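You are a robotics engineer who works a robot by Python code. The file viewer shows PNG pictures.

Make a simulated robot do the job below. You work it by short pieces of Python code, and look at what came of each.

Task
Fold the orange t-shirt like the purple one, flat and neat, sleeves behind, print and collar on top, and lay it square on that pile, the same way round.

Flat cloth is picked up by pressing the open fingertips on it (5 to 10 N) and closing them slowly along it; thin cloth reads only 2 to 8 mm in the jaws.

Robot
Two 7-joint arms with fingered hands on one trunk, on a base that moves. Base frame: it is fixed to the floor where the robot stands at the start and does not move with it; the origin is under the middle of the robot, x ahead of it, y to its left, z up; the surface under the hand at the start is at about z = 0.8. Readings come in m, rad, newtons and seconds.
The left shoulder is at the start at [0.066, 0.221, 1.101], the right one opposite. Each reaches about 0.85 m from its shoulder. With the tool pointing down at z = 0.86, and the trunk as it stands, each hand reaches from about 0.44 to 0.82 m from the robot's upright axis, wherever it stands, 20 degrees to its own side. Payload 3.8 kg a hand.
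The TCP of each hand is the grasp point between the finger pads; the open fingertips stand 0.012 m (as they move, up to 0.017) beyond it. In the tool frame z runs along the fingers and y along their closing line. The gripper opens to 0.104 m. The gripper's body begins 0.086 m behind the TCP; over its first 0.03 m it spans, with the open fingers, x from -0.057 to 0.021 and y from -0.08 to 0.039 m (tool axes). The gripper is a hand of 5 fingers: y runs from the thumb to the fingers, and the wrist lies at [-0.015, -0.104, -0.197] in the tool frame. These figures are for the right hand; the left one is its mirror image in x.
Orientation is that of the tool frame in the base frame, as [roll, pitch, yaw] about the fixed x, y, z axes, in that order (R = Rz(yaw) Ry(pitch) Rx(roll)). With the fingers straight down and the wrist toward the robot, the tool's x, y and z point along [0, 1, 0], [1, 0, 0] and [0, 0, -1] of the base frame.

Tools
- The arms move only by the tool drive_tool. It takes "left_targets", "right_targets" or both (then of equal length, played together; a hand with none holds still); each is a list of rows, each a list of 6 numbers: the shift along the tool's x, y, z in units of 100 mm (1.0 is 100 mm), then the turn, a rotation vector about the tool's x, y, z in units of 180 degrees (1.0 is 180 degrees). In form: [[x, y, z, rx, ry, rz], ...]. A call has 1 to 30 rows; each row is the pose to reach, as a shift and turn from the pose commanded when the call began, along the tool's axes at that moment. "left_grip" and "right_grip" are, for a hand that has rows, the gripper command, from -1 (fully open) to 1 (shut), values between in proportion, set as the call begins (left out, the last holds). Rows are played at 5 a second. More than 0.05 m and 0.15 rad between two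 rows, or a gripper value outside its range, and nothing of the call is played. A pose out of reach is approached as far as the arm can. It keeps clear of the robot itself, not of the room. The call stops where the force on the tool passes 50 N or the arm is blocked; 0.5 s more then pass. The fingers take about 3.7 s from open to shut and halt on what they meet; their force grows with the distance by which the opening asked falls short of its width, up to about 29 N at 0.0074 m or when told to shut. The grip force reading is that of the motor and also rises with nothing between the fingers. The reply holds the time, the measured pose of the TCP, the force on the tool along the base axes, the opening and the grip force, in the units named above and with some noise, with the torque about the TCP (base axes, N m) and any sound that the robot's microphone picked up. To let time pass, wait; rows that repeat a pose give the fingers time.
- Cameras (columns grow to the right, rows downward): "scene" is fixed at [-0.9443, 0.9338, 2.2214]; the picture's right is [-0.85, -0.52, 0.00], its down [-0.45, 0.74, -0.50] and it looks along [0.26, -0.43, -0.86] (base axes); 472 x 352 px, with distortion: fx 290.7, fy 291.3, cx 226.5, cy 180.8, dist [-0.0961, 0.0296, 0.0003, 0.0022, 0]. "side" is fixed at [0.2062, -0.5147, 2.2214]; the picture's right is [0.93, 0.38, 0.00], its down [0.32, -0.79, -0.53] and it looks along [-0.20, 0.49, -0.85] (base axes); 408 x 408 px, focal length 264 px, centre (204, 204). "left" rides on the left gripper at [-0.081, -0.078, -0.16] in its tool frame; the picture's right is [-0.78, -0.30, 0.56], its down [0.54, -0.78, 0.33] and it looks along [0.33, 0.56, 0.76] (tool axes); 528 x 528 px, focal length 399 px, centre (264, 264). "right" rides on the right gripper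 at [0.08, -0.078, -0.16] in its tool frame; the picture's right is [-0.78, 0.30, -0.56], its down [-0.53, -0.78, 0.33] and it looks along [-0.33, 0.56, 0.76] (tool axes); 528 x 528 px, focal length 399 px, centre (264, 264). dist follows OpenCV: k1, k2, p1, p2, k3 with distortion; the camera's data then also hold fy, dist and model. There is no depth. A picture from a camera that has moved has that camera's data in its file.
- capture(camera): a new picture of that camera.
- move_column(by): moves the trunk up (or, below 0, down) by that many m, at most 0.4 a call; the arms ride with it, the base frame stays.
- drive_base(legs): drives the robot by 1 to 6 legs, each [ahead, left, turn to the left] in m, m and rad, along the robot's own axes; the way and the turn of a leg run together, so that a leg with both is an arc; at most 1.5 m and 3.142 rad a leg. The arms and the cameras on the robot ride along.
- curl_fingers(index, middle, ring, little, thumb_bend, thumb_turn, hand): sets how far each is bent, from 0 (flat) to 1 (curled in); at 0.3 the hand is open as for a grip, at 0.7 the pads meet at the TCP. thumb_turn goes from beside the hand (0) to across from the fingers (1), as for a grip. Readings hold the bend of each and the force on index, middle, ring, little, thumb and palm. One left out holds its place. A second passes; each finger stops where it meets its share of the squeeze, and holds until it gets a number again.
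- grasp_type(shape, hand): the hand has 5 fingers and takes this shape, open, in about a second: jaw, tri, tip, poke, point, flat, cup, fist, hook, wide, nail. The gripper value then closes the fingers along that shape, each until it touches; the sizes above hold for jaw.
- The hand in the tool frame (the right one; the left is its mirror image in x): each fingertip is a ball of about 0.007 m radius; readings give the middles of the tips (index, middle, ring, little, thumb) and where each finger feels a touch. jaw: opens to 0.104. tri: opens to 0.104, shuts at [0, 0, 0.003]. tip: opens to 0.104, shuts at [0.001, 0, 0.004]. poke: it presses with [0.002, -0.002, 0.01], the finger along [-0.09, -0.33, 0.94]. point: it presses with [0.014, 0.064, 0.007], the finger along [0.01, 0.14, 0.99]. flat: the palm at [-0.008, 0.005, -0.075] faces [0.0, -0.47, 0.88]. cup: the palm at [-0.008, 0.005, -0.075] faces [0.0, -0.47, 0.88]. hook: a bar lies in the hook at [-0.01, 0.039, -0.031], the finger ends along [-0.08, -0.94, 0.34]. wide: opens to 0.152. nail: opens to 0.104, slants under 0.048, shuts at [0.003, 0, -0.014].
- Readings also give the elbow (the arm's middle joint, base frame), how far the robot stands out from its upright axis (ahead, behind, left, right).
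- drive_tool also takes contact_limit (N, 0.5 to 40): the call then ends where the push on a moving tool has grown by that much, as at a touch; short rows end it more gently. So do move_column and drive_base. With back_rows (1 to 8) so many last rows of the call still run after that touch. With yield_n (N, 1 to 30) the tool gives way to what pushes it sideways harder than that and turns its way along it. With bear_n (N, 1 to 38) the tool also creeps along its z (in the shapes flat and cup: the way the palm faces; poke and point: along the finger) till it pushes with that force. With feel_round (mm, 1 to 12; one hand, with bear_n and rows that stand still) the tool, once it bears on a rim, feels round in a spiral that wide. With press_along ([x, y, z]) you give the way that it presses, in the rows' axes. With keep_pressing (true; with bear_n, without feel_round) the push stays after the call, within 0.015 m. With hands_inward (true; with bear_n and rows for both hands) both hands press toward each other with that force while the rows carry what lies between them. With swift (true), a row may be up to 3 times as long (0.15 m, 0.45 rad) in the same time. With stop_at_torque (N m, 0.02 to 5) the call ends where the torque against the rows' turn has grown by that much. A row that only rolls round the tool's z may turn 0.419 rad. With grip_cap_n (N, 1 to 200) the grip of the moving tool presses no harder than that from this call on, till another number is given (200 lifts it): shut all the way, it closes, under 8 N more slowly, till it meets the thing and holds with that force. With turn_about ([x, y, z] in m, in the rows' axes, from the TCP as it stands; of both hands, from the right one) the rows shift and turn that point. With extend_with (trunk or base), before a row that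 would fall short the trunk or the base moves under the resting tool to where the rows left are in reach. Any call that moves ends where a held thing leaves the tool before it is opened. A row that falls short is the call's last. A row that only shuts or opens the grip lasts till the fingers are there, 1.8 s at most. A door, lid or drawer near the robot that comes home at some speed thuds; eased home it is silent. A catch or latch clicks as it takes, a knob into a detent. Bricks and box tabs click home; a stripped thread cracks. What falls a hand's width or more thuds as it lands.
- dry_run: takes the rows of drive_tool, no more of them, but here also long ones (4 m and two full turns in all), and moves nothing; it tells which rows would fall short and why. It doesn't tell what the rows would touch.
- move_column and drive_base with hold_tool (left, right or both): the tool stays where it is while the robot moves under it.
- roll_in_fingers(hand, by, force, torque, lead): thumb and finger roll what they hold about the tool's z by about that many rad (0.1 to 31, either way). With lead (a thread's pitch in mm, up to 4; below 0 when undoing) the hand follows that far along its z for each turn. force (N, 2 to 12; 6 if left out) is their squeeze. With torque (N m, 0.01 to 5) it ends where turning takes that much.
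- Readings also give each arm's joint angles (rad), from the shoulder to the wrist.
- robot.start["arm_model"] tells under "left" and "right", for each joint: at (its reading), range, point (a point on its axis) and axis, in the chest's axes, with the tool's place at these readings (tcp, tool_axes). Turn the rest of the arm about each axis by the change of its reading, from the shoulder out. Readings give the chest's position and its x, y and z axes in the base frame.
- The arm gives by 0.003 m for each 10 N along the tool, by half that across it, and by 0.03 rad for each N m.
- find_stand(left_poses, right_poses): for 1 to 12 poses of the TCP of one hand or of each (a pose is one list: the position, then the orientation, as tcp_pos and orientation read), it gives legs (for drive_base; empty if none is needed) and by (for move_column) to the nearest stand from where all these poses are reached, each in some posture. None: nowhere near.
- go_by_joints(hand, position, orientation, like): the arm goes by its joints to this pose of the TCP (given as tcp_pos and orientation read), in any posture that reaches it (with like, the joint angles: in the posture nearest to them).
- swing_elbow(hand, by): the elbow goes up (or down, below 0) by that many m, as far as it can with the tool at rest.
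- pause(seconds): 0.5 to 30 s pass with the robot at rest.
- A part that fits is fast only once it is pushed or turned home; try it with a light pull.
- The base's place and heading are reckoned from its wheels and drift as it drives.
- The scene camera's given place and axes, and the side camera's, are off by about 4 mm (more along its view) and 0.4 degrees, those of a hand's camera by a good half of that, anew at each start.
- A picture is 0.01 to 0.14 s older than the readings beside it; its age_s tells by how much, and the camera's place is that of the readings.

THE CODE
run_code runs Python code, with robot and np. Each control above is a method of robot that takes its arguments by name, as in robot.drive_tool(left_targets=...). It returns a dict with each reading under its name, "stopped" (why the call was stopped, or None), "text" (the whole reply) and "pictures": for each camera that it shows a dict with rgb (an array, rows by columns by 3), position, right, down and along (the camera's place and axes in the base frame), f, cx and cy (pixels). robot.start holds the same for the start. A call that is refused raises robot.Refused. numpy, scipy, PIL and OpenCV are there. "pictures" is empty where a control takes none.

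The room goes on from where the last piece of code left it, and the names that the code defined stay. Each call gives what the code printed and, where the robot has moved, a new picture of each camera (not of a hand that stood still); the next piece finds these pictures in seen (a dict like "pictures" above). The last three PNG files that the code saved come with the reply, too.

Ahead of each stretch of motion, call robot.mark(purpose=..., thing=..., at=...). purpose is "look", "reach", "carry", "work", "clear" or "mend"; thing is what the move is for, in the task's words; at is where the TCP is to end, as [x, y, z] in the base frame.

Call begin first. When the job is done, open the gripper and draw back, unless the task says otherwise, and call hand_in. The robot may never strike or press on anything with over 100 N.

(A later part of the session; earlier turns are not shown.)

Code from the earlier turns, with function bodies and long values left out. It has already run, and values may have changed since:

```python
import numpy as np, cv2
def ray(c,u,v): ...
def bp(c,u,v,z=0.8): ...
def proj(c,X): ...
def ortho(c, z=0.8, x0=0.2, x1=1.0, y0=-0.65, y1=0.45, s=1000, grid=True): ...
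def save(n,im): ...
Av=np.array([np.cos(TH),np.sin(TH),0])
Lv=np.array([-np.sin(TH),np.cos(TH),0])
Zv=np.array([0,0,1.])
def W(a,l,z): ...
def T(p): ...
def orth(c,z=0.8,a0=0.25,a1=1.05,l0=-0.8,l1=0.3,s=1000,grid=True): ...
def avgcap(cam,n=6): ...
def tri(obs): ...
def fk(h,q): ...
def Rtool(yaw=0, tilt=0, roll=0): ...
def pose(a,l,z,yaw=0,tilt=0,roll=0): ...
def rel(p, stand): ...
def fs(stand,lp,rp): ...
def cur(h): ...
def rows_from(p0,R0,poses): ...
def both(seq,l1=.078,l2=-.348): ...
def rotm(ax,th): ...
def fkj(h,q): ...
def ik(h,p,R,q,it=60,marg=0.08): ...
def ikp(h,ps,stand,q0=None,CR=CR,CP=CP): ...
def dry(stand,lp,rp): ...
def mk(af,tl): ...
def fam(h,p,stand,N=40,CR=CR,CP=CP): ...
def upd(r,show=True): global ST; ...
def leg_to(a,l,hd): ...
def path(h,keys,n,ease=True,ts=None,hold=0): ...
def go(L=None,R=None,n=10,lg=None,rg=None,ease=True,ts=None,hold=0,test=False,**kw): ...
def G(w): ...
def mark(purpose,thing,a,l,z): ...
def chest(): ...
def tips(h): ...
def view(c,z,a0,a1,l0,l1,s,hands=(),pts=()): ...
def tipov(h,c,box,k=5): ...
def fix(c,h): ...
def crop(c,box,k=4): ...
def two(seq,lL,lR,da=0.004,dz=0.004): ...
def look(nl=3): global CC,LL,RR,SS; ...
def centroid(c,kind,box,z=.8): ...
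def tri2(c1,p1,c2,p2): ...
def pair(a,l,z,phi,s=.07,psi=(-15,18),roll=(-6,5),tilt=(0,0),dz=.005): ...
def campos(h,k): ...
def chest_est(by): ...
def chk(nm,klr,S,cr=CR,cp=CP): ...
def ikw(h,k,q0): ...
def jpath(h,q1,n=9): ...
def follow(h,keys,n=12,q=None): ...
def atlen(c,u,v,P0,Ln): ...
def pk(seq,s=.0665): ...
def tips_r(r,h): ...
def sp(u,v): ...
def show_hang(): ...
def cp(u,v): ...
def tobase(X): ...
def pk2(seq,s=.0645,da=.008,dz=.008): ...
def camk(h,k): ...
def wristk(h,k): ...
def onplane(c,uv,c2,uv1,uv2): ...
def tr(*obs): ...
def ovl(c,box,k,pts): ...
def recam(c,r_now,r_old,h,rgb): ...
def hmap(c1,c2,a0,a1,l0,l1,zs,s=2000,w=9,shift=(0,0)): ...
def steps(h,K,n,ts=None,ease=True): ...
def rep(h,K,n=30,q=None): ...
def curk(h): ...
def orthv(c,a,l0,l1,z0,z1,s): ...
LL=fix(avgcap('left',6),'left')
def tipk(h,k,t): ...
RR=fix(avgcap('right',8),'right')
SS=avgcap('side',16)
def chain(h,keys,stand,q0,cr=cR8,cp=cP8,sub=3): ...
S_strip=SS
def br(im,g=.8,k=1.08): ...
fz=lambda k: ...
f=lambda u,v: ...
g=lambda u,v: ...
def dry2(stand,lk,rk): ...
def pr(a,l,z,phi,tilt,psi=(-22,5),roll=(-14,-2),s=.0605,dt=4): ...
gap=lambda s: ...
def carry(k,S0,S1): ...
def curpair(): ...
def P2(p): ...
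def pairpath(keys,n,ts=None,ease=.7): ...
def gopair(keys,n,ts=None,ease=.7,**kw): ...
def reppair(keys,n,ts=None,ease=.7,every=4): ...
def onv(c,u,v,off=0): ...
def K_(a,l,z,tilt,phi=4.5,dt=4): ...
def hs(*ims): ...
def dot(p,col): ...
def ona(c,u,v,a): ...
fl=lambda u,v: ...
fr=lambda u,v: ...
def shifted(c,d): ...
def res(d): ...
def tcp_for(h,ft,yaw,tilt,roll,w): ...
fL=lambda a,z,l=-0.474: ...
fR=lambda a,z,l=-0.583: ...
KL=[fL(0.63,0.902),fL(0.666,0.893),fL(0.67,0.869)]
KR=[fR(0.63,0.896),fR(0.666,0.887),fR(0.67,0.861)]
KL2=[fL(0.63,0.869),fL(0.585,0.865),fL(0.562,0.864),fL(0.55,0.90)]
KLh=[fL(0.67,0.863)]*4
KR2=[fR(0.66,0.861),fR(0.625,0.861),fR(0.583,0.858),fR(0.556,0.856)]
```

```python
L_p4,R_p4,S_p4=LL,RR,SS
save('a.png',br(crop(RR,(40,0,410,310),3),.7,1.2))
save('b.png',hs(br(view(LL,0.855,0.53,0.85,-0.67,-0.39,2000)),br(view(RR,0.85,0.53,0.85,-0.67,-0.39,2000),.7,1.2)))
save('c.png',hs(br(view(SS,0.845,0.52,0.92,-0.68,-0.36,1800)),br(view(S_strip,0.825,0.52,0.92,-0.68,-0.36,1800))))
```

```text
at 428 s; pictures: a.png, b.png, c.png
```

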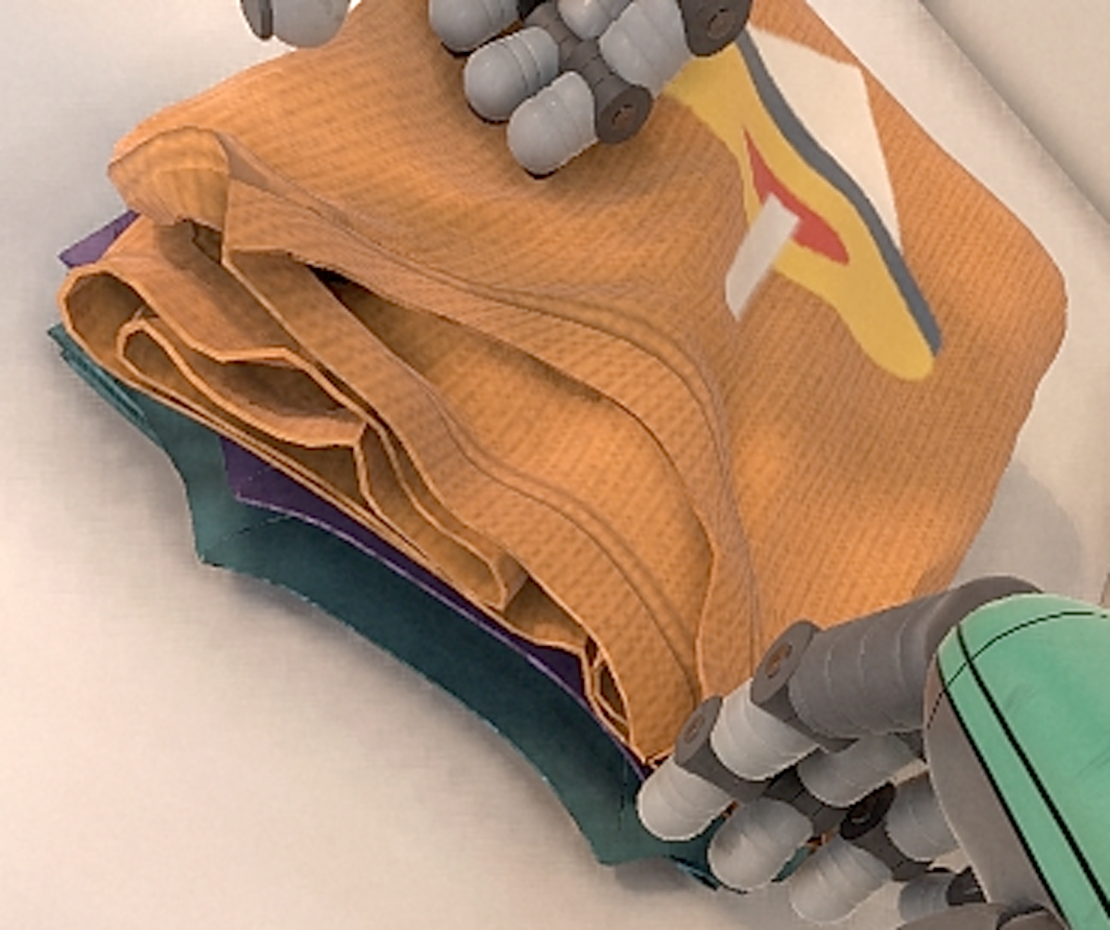

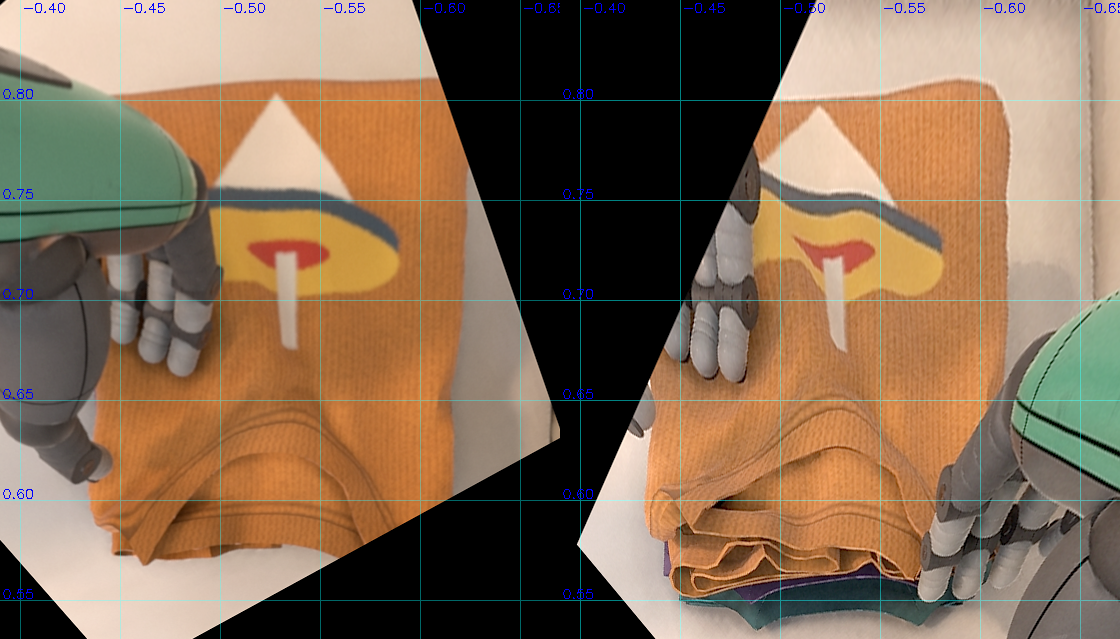

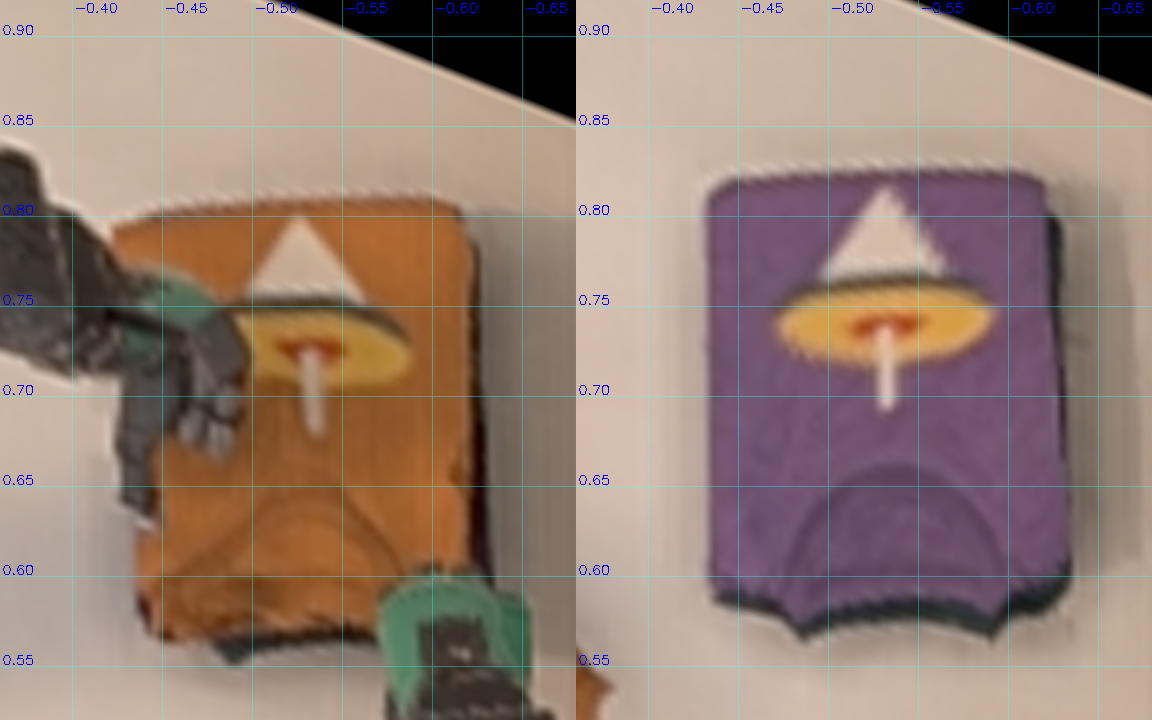

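```python
KL=[(0.643,-0.458,0.905,-27,-17,-9),(0.635,-0.37,0.935,-42,-8,-5),(0.62,-0.27,0.94,-55,0,0)]
KR=[(0.505,-0.583,0.885,5,-2,0),(0.475,-0.54,0.925,-2,-2,0),(0.455,-0.47,0.935,-12,-2,0)]
rep('left',KL);rep('right',KR);print([gap(s) for s in zip(KL,KR)])
mark('clear','folded orange t-shirt on the pile',0.455,-0.47,0.935)
go(KL,KR,n=14,ts=[0,.25,.62,1])
look(5)
save('c.png',hs(br(view(SS,0.845,0.52,0.92,-0.68,-0.36,1800)),br(view(S_strip,0.825,0.52,0.92,-0.68,-0.36,1800))))
save('b.png',np.hstack([br(LL['rgb']),br(RR['rgb'],.7,1.15)]))
```

```text
left [ 2.08  0.63 -1.4   1.95  1.38 -1.3   0.79] 0.0001 elb [0.6  0.14 1.07] wr [ 0.57 -0.18  1.14] cam [ 0.51 -0.25  1.1 ]
right [ 2.29  1.55 -1.5   2.4   1.53 -1.42  0.72] 0.0001 elb [ 0.08 -0.6   1.03] wr [ 0.36 -0.46  1.14] cam [ 0.4  -0.38  1.1 ]
[0.175, 0.165, 0.165]
t 431.4 stopped None
  left tcp [ 0.62   -0.2699  0.9392] F [-0.5, -0.4, 0.0] open 0.0502 gf 0.1 elb [0.59 0.15 1.07] q [ 2.12  0.63 -1.44  1.95  1.4  -1.29  0.8 ] ff [0.1, 0.0, 0.1, 0.1, 0.1, 0.0]
  right tcp [ 0.4555 -0.4707  0.9348] F [0.1, 0.1, -0.3] open 0.0688 gf 0.0 elb [ 0.08 -0.6   1.02] q [ 2.24  1.55 -1.44  2.4   1.54 -1.42  0.71] ff [0.0, 0.0, 0.0, 0.0, 0.1, 0.1]
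  base [ 0.139 -0.079] -21.4 chest [ 0.197 -0.097  1.021]
at 431 s; pictures: scene, right, left, side, c.png, b.png
```

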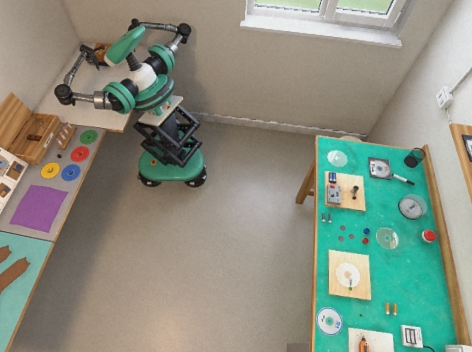

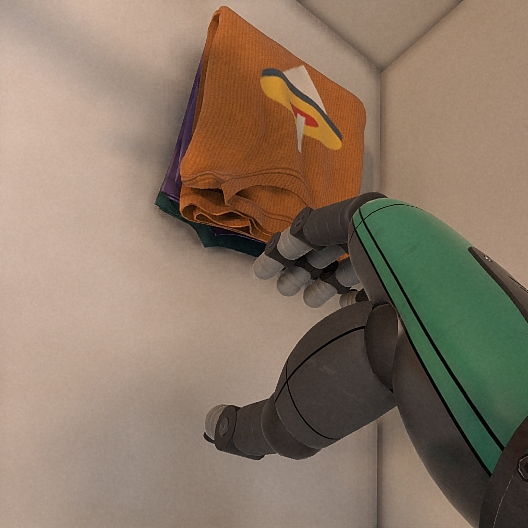

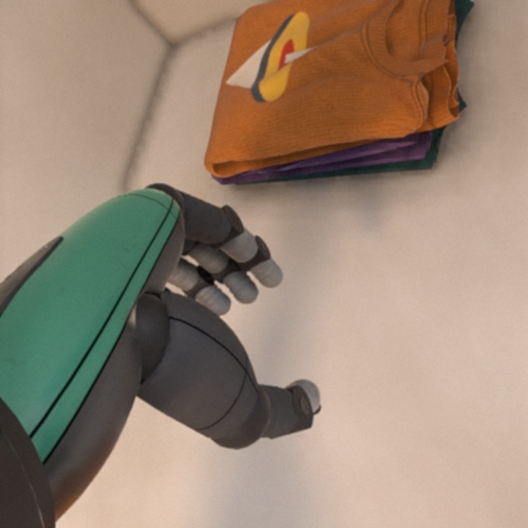

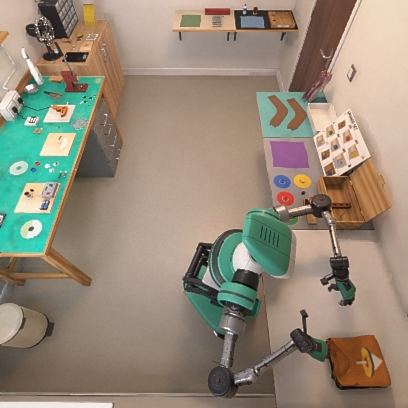

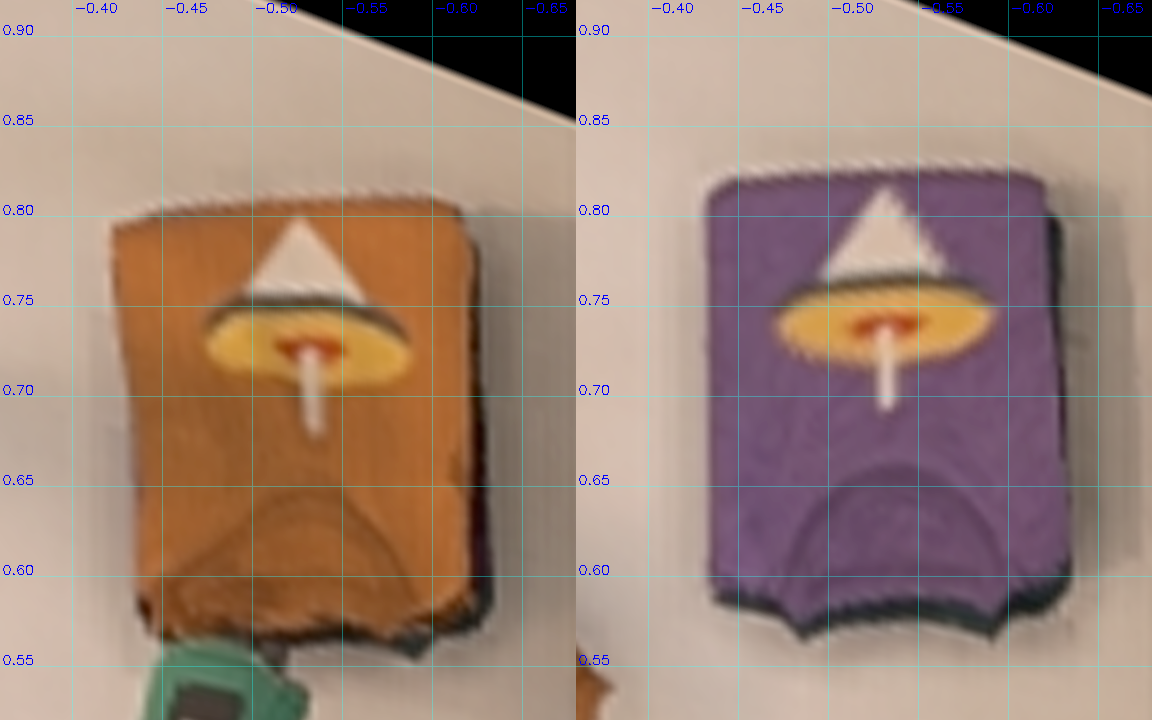

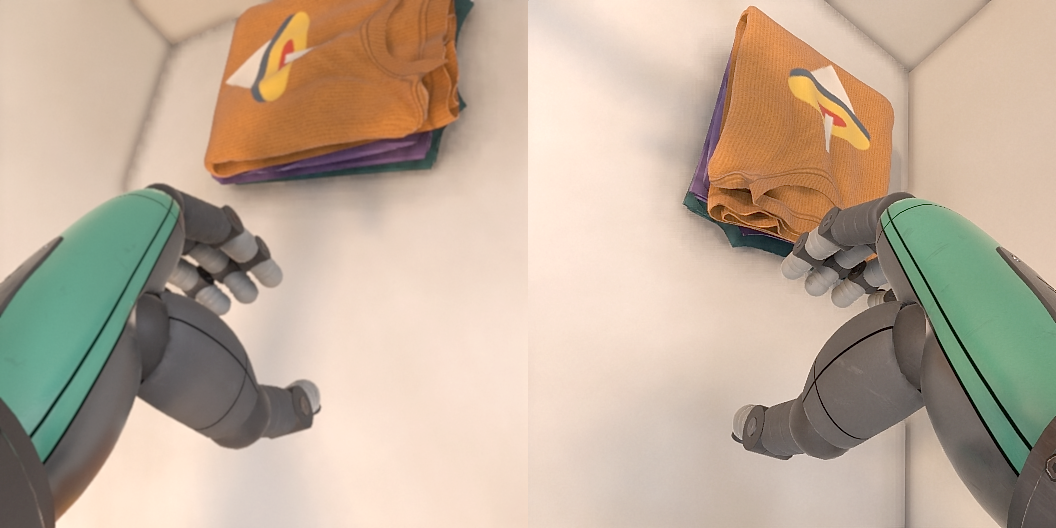

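```python
L_f,R_f,S_f=LL,RR,SS
save('a.png',br(crop(LL,(190,0,490,200),4)))
save('b.png',br(crop(RR,(140,0,380,270),4),.7,1.2))
zs=np.arange(.825,.885,.002)
Hs=[]
for c1,c2 in((R_p4,R_f),(L_p4,L_f)):
    B=hmap(c1,c2,0.55,0.83,-0.64,-0.41,zs,s=2000,w=10);H=zs[B.argmax(0)];Q=B.max(0);Hs.append((H,Q))
    print(np.array([[H[i,j] if Q[i,j]>.6 else 0 for j in range(50,430,45)] for i in range(60,520,45)]).round(3))
def mask(c,z,kind):
    im=orth(c,z,0.5,0.9,-0.7,-0.36,2000,False).astype('f4');r,g,b=im[...,0],im[...,1],im[...,2]
    m=((r-b)/(r+1)>.55) if kind=='o' else ((b>g*1.15)&(r>g*1.1))
    m=cv2.morphologyEx(m.astype('u1'),cv2.MORPH_OPEN,np.ones((5,5),'u1'))
    cs=max(cv2.findContours(m,cv2.RETR_EXTERNAL,cv2.CHAIN_APPROX_NONE)[0],key=cv2.contourArea)
    M=np.zeros_like(m);cv2.drawContours(M,[cs],-1,1,-1);(x,y),(w,h),an=cv2.minAreaRect(cs);mm=cv2.moments(M)
    print(kind,'centre a,l',round(.9-mm['m01']/mm['m00']/2000,3),round(-.36-mm['m10']/mm['m00']/2000,3),'size',round(w/2000,3),round(h/2000,3),'angle',round(an,1),'fill',round(M.sum()/w/h,2));return M
Mo=mask(SS,.848,'o');Mp=mask(S_strip,.824,'p');print('IoU',(Mo&Mp).sum()/(Mo|Mp).sum())
save('c.png',np.dstack([Mo*255,Mo*120,Mp*255]).astype('u1'))
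```

```text
[[0.    0.    0.    0.    0.855 0.855 0.859 0.859 0.   ]
 [0.    0.    0.    0.    0.857 0.851 0.    0.    0.   ]
 [0.    0.    0.    0.851 0.861 0.859 0.837 0.    0.861]
 [0.    0.    0.    0.    0.853 0.853 0.845 0.    0.861]
 [0.    0.    0.    0.857 0.855 0.859 0.853 0.    0.   ]
 [0.    0.    0.    0.    0.857 0.857 0.855 0.    0.857]
 [0.    0.    0.    0.    0.859 0.    0.    0.    0.   ]
 [0.    0.    0.    0.    0.861 0.    0.    0.    0.   ]
 [0.    0.    0.    0.855 0.859 0.    0.    0.    0.   ]
 [0.    0.    0.    0.851 0.855 0.    0.    0.    0.   ]
 [0.    0.    0.    0.857 0.    0.    0.    0.    0.   ]]
[[0.    0.875 0.877 0.875 0.873 0.877 0.879 0.    0.   ]
 [0.    0.881 0.879 0.873 0.871 0.873 0.881 0.    0.   ]
 [0.    0.    0.    0.877 0.875 0.873 0.    0.    0.   ]
 [0.    0.    0.    0.881 0.877 0.873 0.871 0.    0.   ]
 [0.    0.    0.    0.    0.869 0.871 0.871 0.    0.   ]
 [0.    0.829 0.    0.    0.    0.875 0.    0.    0.   ]
 [0.    0.    0.    0.    0.    0.    0.    0.    0.   ]
 [0.    0.863 0.    0.867 0.873 0.    0.    0.    0.   ]
 [0.    0.    0.    0.863 0.865 0.    0.    0.    0.   ]
 [0.    0.    0.    0.    0.861 0.    0.    0.    0.   ]
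 [0.    0.    0.853 0.    0.841 0.    0.    0.    0.   ]]
o centre a,l 0.687 -0.529 size 0.245 0.202 angle 88.3 fill 0.92
p centre a,l 0.69 -0.532 size 0.248 0.2 angle 87.5 fill 0.76
IoU 0.681097416389605
at 431 s; pictures: a.png, b.png, c.png
```

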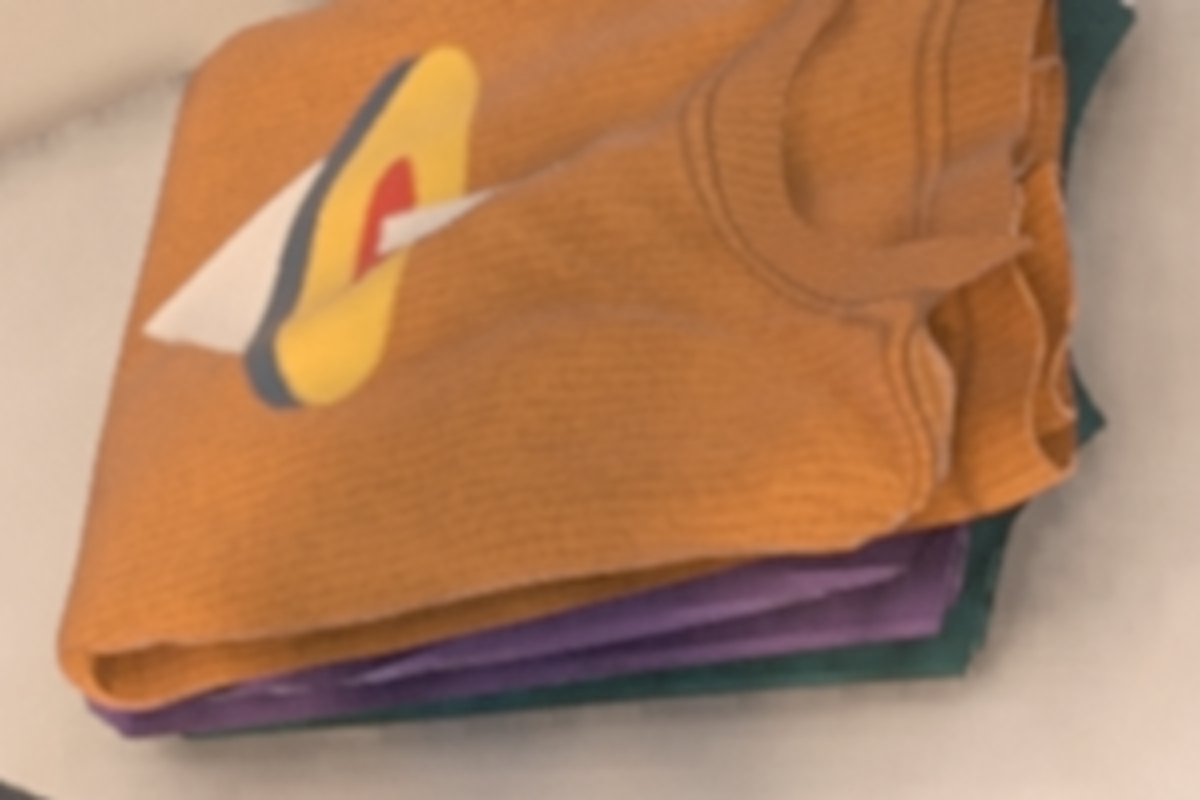

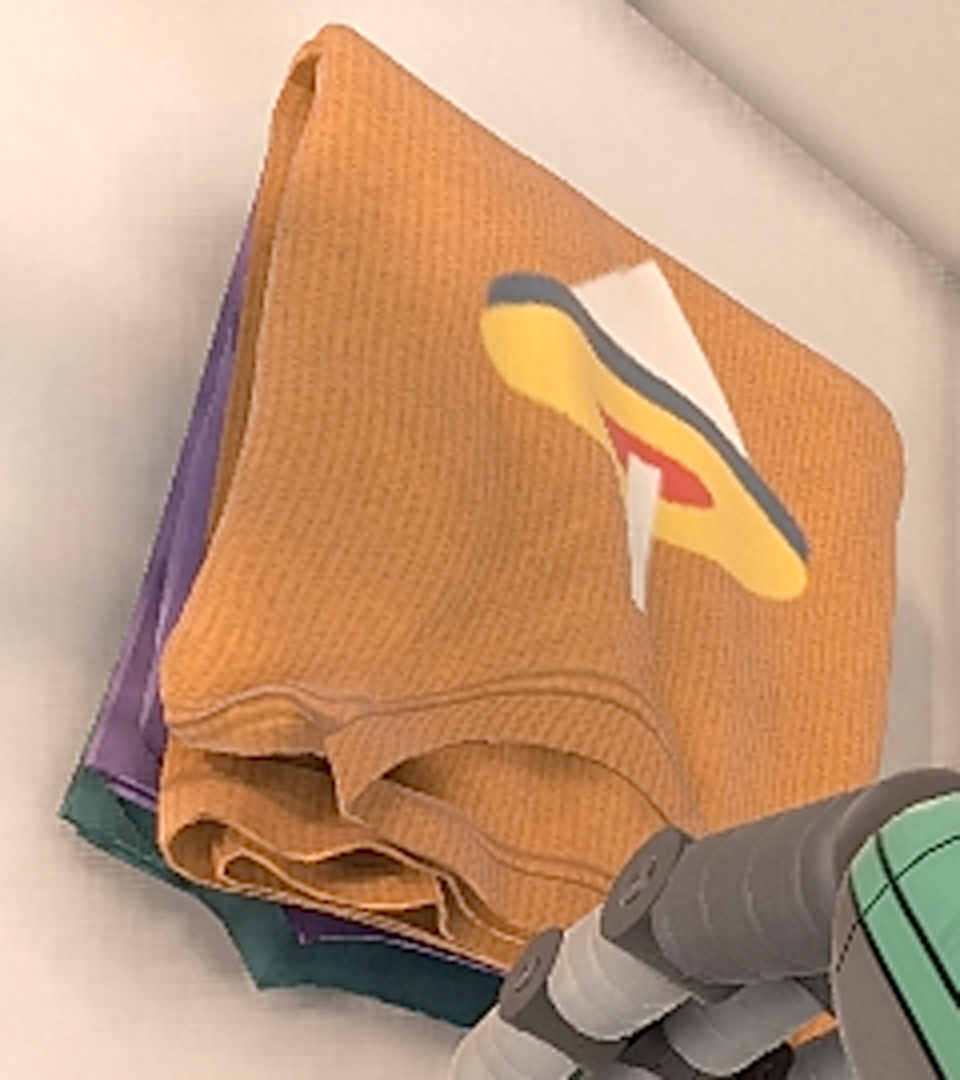

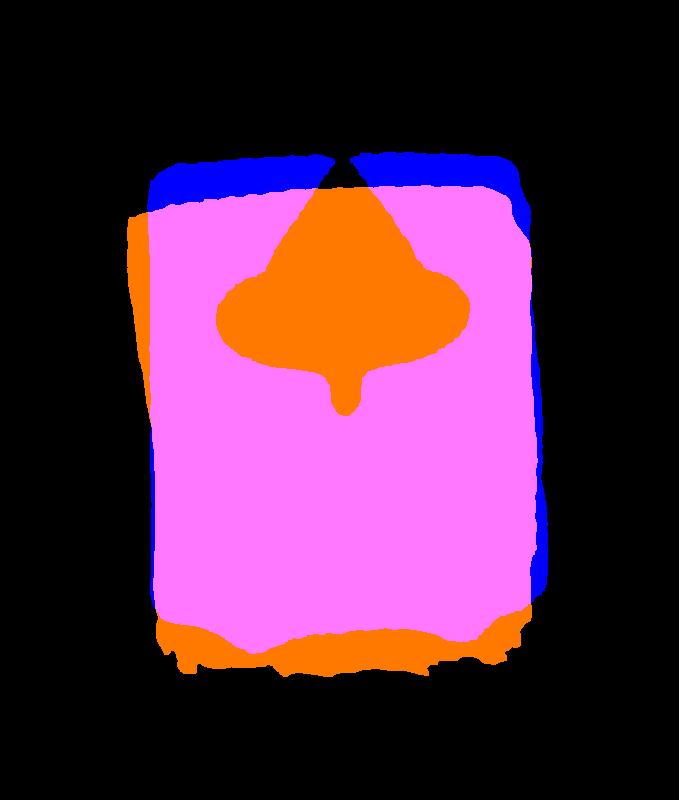

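```python
def orthl(c,l,a0,a1,z0,z1,s):
    zs=z1-np.arange(int((z1-z0)*s))/s;xs=a1-np.arange(int((a1-a0)*s))/s
    Z,X=np.meshgrid(zs,xs,indexing='ij');u,v=proj(c,l*Lv+X[...,None]*Av+Z[...,None]*Zv)
    im=cv2.remap(np.ascontiguousarray(br(c['rgb'])),u.astype('f4'),v.astype('f4'),cv2.INTER_CUBIC)
    for z in np.arange(.78,z1,.02): r=int((z1-z)*s);cv2.line(im,(0,r),(30,r),(0,255,255),1);cv2.line(im,(im.shape[1]-30,r),(im.shape[1],r),(0,255,255),1);cv2.putText(im,'%.2f'%z,(32,r+4),0,.4,(0,0,255),1)
    return im
save('a.png',np.vstack([orthl(L_f,-0.432,0.53,0.86,0.77,0.90,3300),orthl(R_f,-0.428,0.53,0.86,0.77,0.90,3300)]))
save('b.png',br(orthv(R_p4,0.575,-0.66,-0.40,0.77,0.91,3800),.7,1.2))
# same-arm stereo on marked points
fa=lambda u,v:(40+u/3-.33,v/3-.33);fb=lambda u,v:(140+u/4-.37,v/4-.37)
for nm,p,q in(('print tip',(863,68),(652,261)),('red R',(848,260),(712,503)),('collar tip L',(222,262),(342,815)),('purple collar L',(236,497),(302,941)),('green collar L',(203,560),(259,988)),('green corner',(50,330),(62,817)),('hem corner',(60,300),(162,850)),('purple shoulder L',(62,257),(86,765))):
    print(nm,tr((R_p4,*fa(*p)),(R_f,*fb(*q))))
```

```text
print tip (array([ 0.782, -0.519,  0.857]), [array([-1.1,  0.6]), array([ 0.8, -0.6])])
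red R (array([ 0.709, -0.545,  0.859]), [array([ 0.1, -0.1]), array([-0.,  0.])])
collar tip L (array([ 0.564, -0.464,  0.872]), [array([-0.4,  0.3]), array([ 0.2, -0.3])])
purple collar L (array([ 0.566, -0.481,  0.823]), [array([-0.1,  0.1]), array([ 0.1, -0.1])])
green collar L (array([ 0.563, -0.481,  0.802]), [array([-0.2,  0.1]), array([ 0.1, -0.1])])
green corner (array([ 0.585, -0.431,  0.799]), [array([-0.4,  0.3]), array([ 0.2, -0.3])])
hem corner (array([ 0.563, -0.443,  0.84 ]), [array([-1.1,  0.9]), array([ 0.5, -0.8])])
purple shoulder L (array([ 0.587, -0.429,  0.817]), [array([-0.3,  0.2]), array([ 0.2, -0.2])])
at 431 s; pictures: a.png, b.png
```

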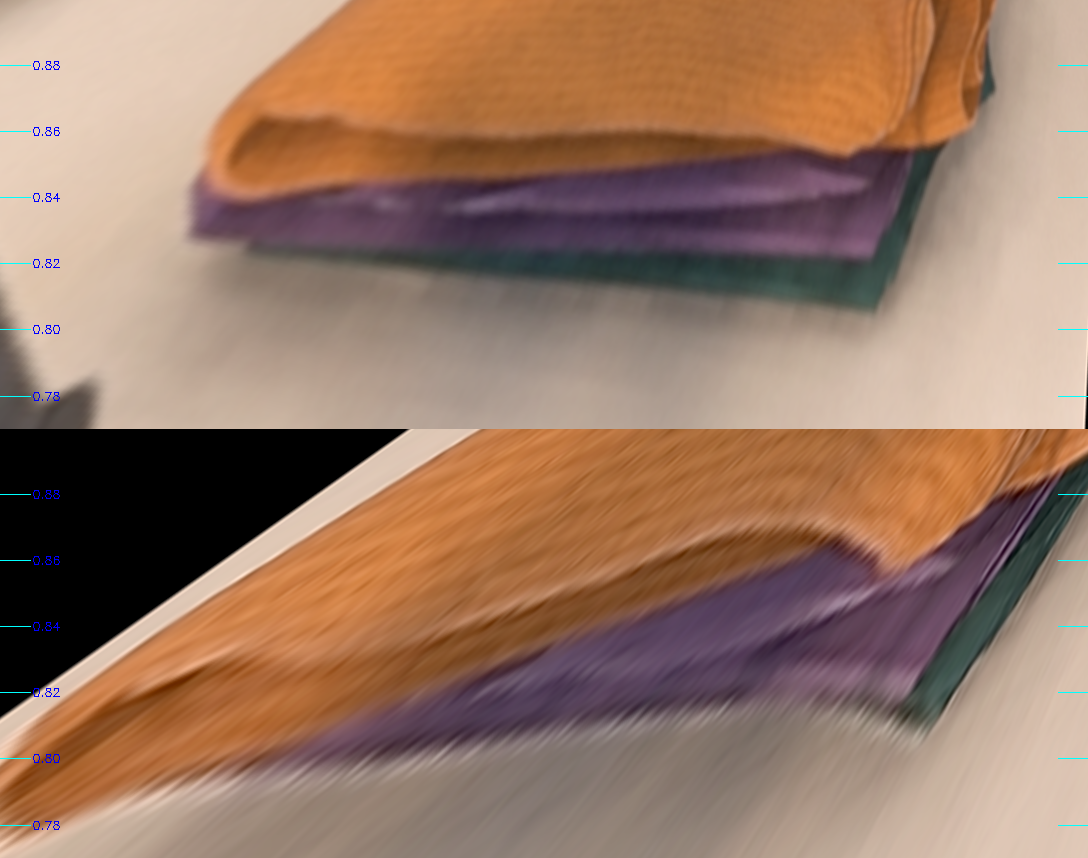

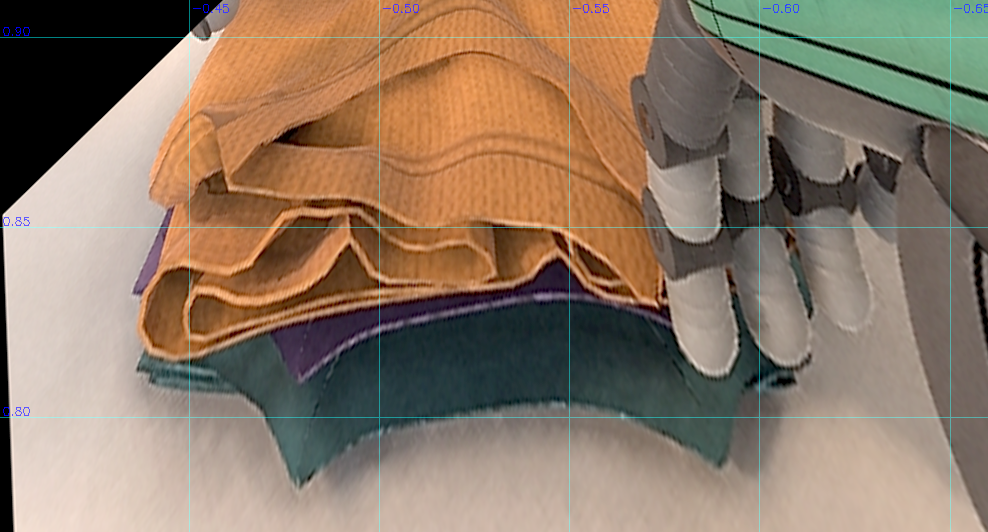

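```python
KL=[(0.61,-0.20,0.985,-42,0,0)];KR=[(0.475,-0.39,0.99,-2,0,0)]
rep('left',KL);rep('right',KR);print(gap((KL[0],KR[0])))
mark('clear','folded orange t-shirt on the pile',0.475,-0.39,0.99)
go(KL,KR,n=10,lg=-1,rg=-1)
look(5)
save('c.png',hs(br(view(SS,0.852,0.52,0.92,-0.68,-0.36,1800)),br(view(S_strip,0.833,0.52,0.92,-0.68,-0.36,1800))))
save('b.png',np.hstack([br(LL['rgb']),br(RR['rgb'],.7,1.15)]))
s0_=robot.start['pictures']['side']['rgb'];save('a.png',hs(cv2.resize(s0_[60:408,220:408],None,fx=2.6,fy=2.6),cv2.resize(SS['rgb'][60:408,220:408],None,fx=2.6,fy=2.6)))
```

```text
left [ 2.23  0.8  -1.37  2.11  1.47 -1.46  0.99] 0.0 elb [0.58 0.2  1.09] wr [ 0.54 -0.12  1.18] cam [ 0.5  -0.21  1.14]
right [ 2.33  1.29 -1.35  2.36  1.67 -1.47  0.79] 0.0 elb [ 0.14 -0.61  1.06] wr [ 0.37 -0.4   1.19] cam [ 0.4  -0.31  1.15]
0.14
t 433.9 stopped None
  left tcp [ 0.6095 -0.1997  0.985 ] F [-0.5, -0.4, 0.2] open 0.0992 gf 0.1 elb [0.58 0.2  1.09] q [ 2.22  0.8  -1.35  2.11  1.46 -1.47  0.99] ff [0.0, 0.1, 0.0, 0.0, 0.1, 0.1]
  right tcp [ 0.4753 -0.39    0.9907] F [-0.1, 0.2, -0.3] open 0.0973 gf 0.1 elb [ 0.15 -0.61  1.06] q [ 2.3   1.28 -1.32  2.35  1.66 -1.48  0.8 ] ff [0.0, 0.1, 0.0, 0.0, 0.0, 0.0]
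  base [ 0.139 -0.079] -21.4 chest [ 0.198 -0.097  1.021]
at 441 s; pictures: scene, right, left, side, c.png, b.png, a.png
```

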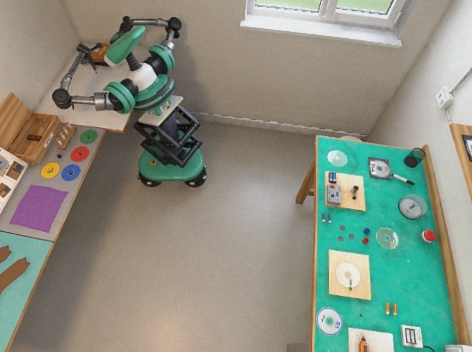

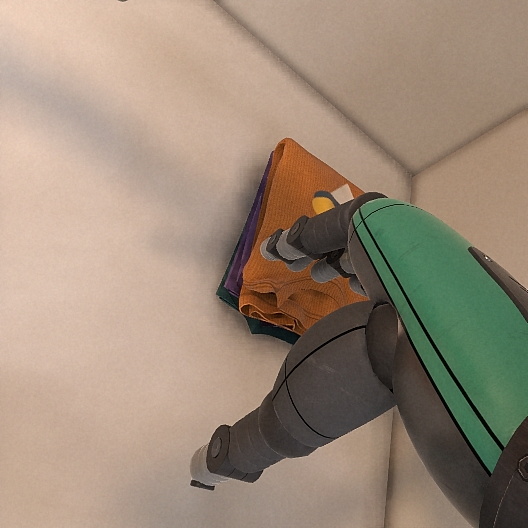

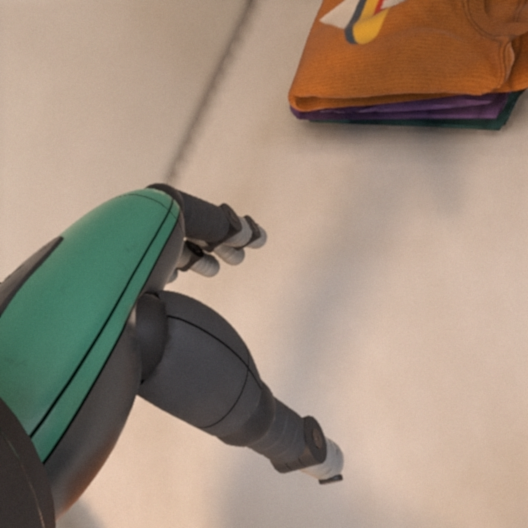

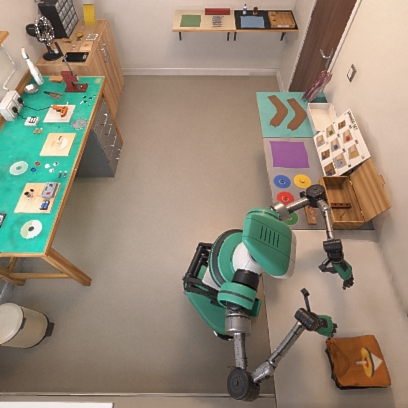

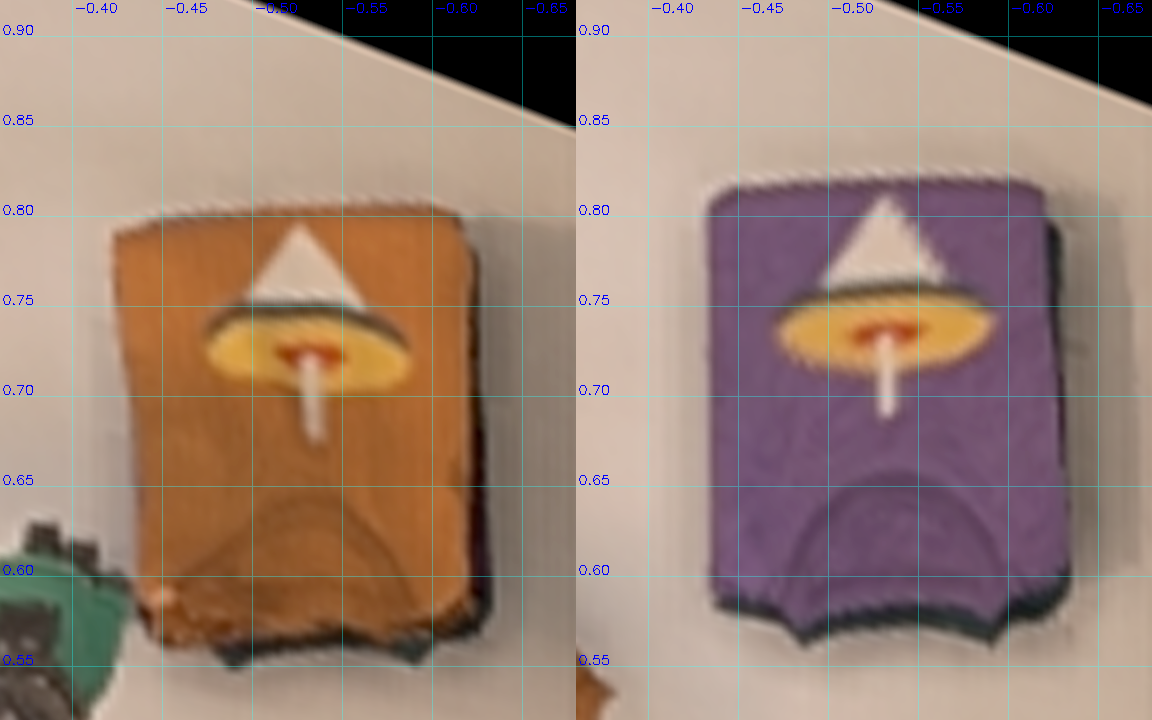

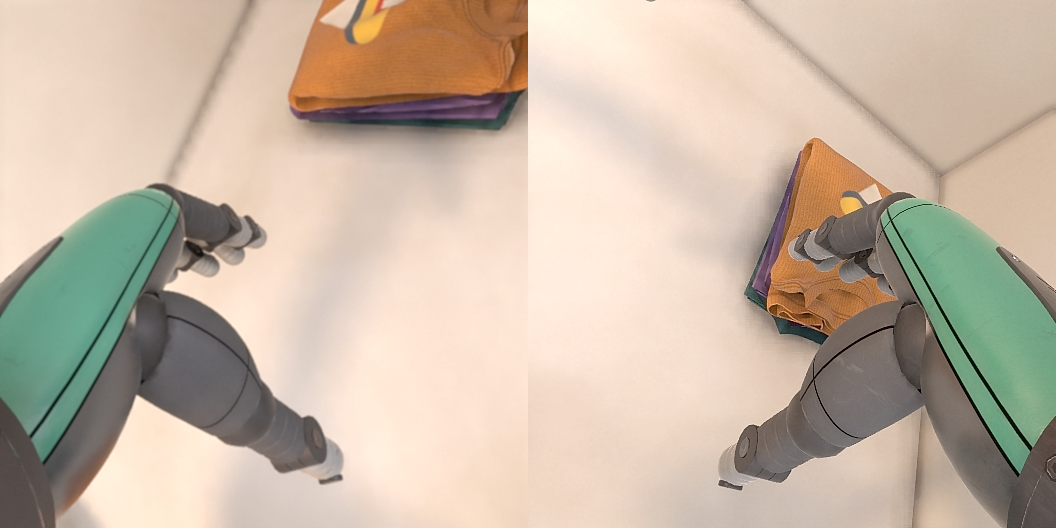

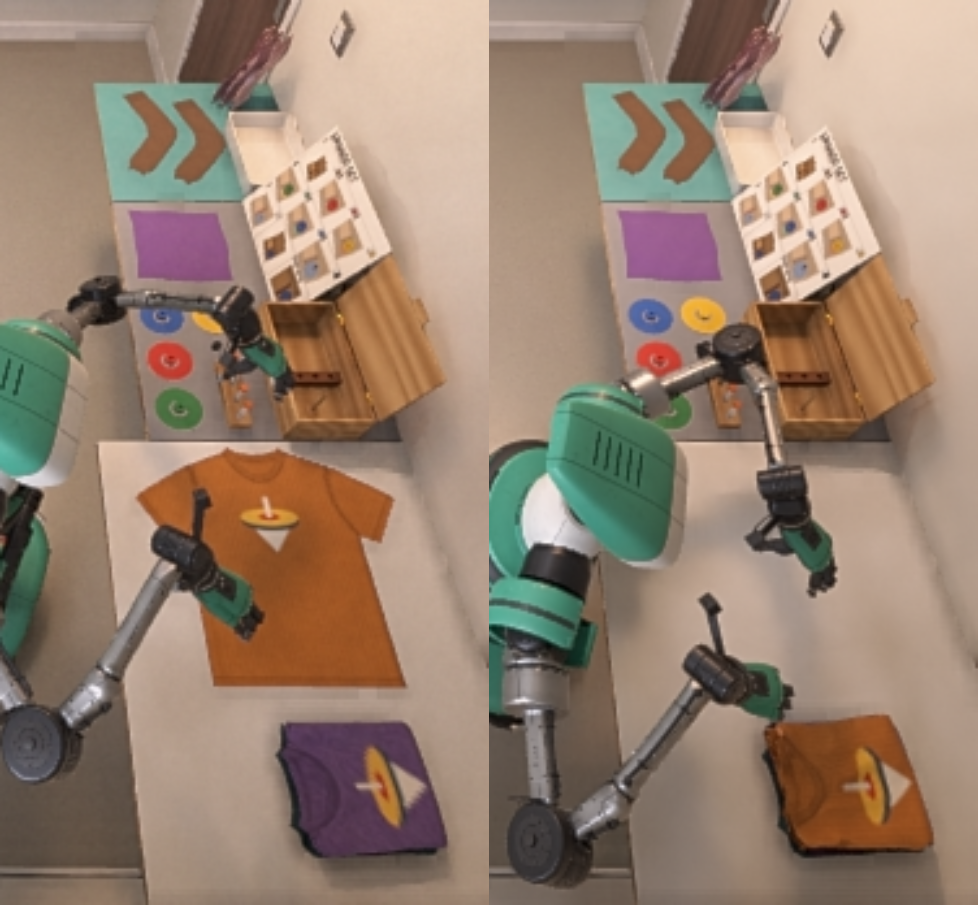

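Request:
hand_in()

```text
Handed in.
```

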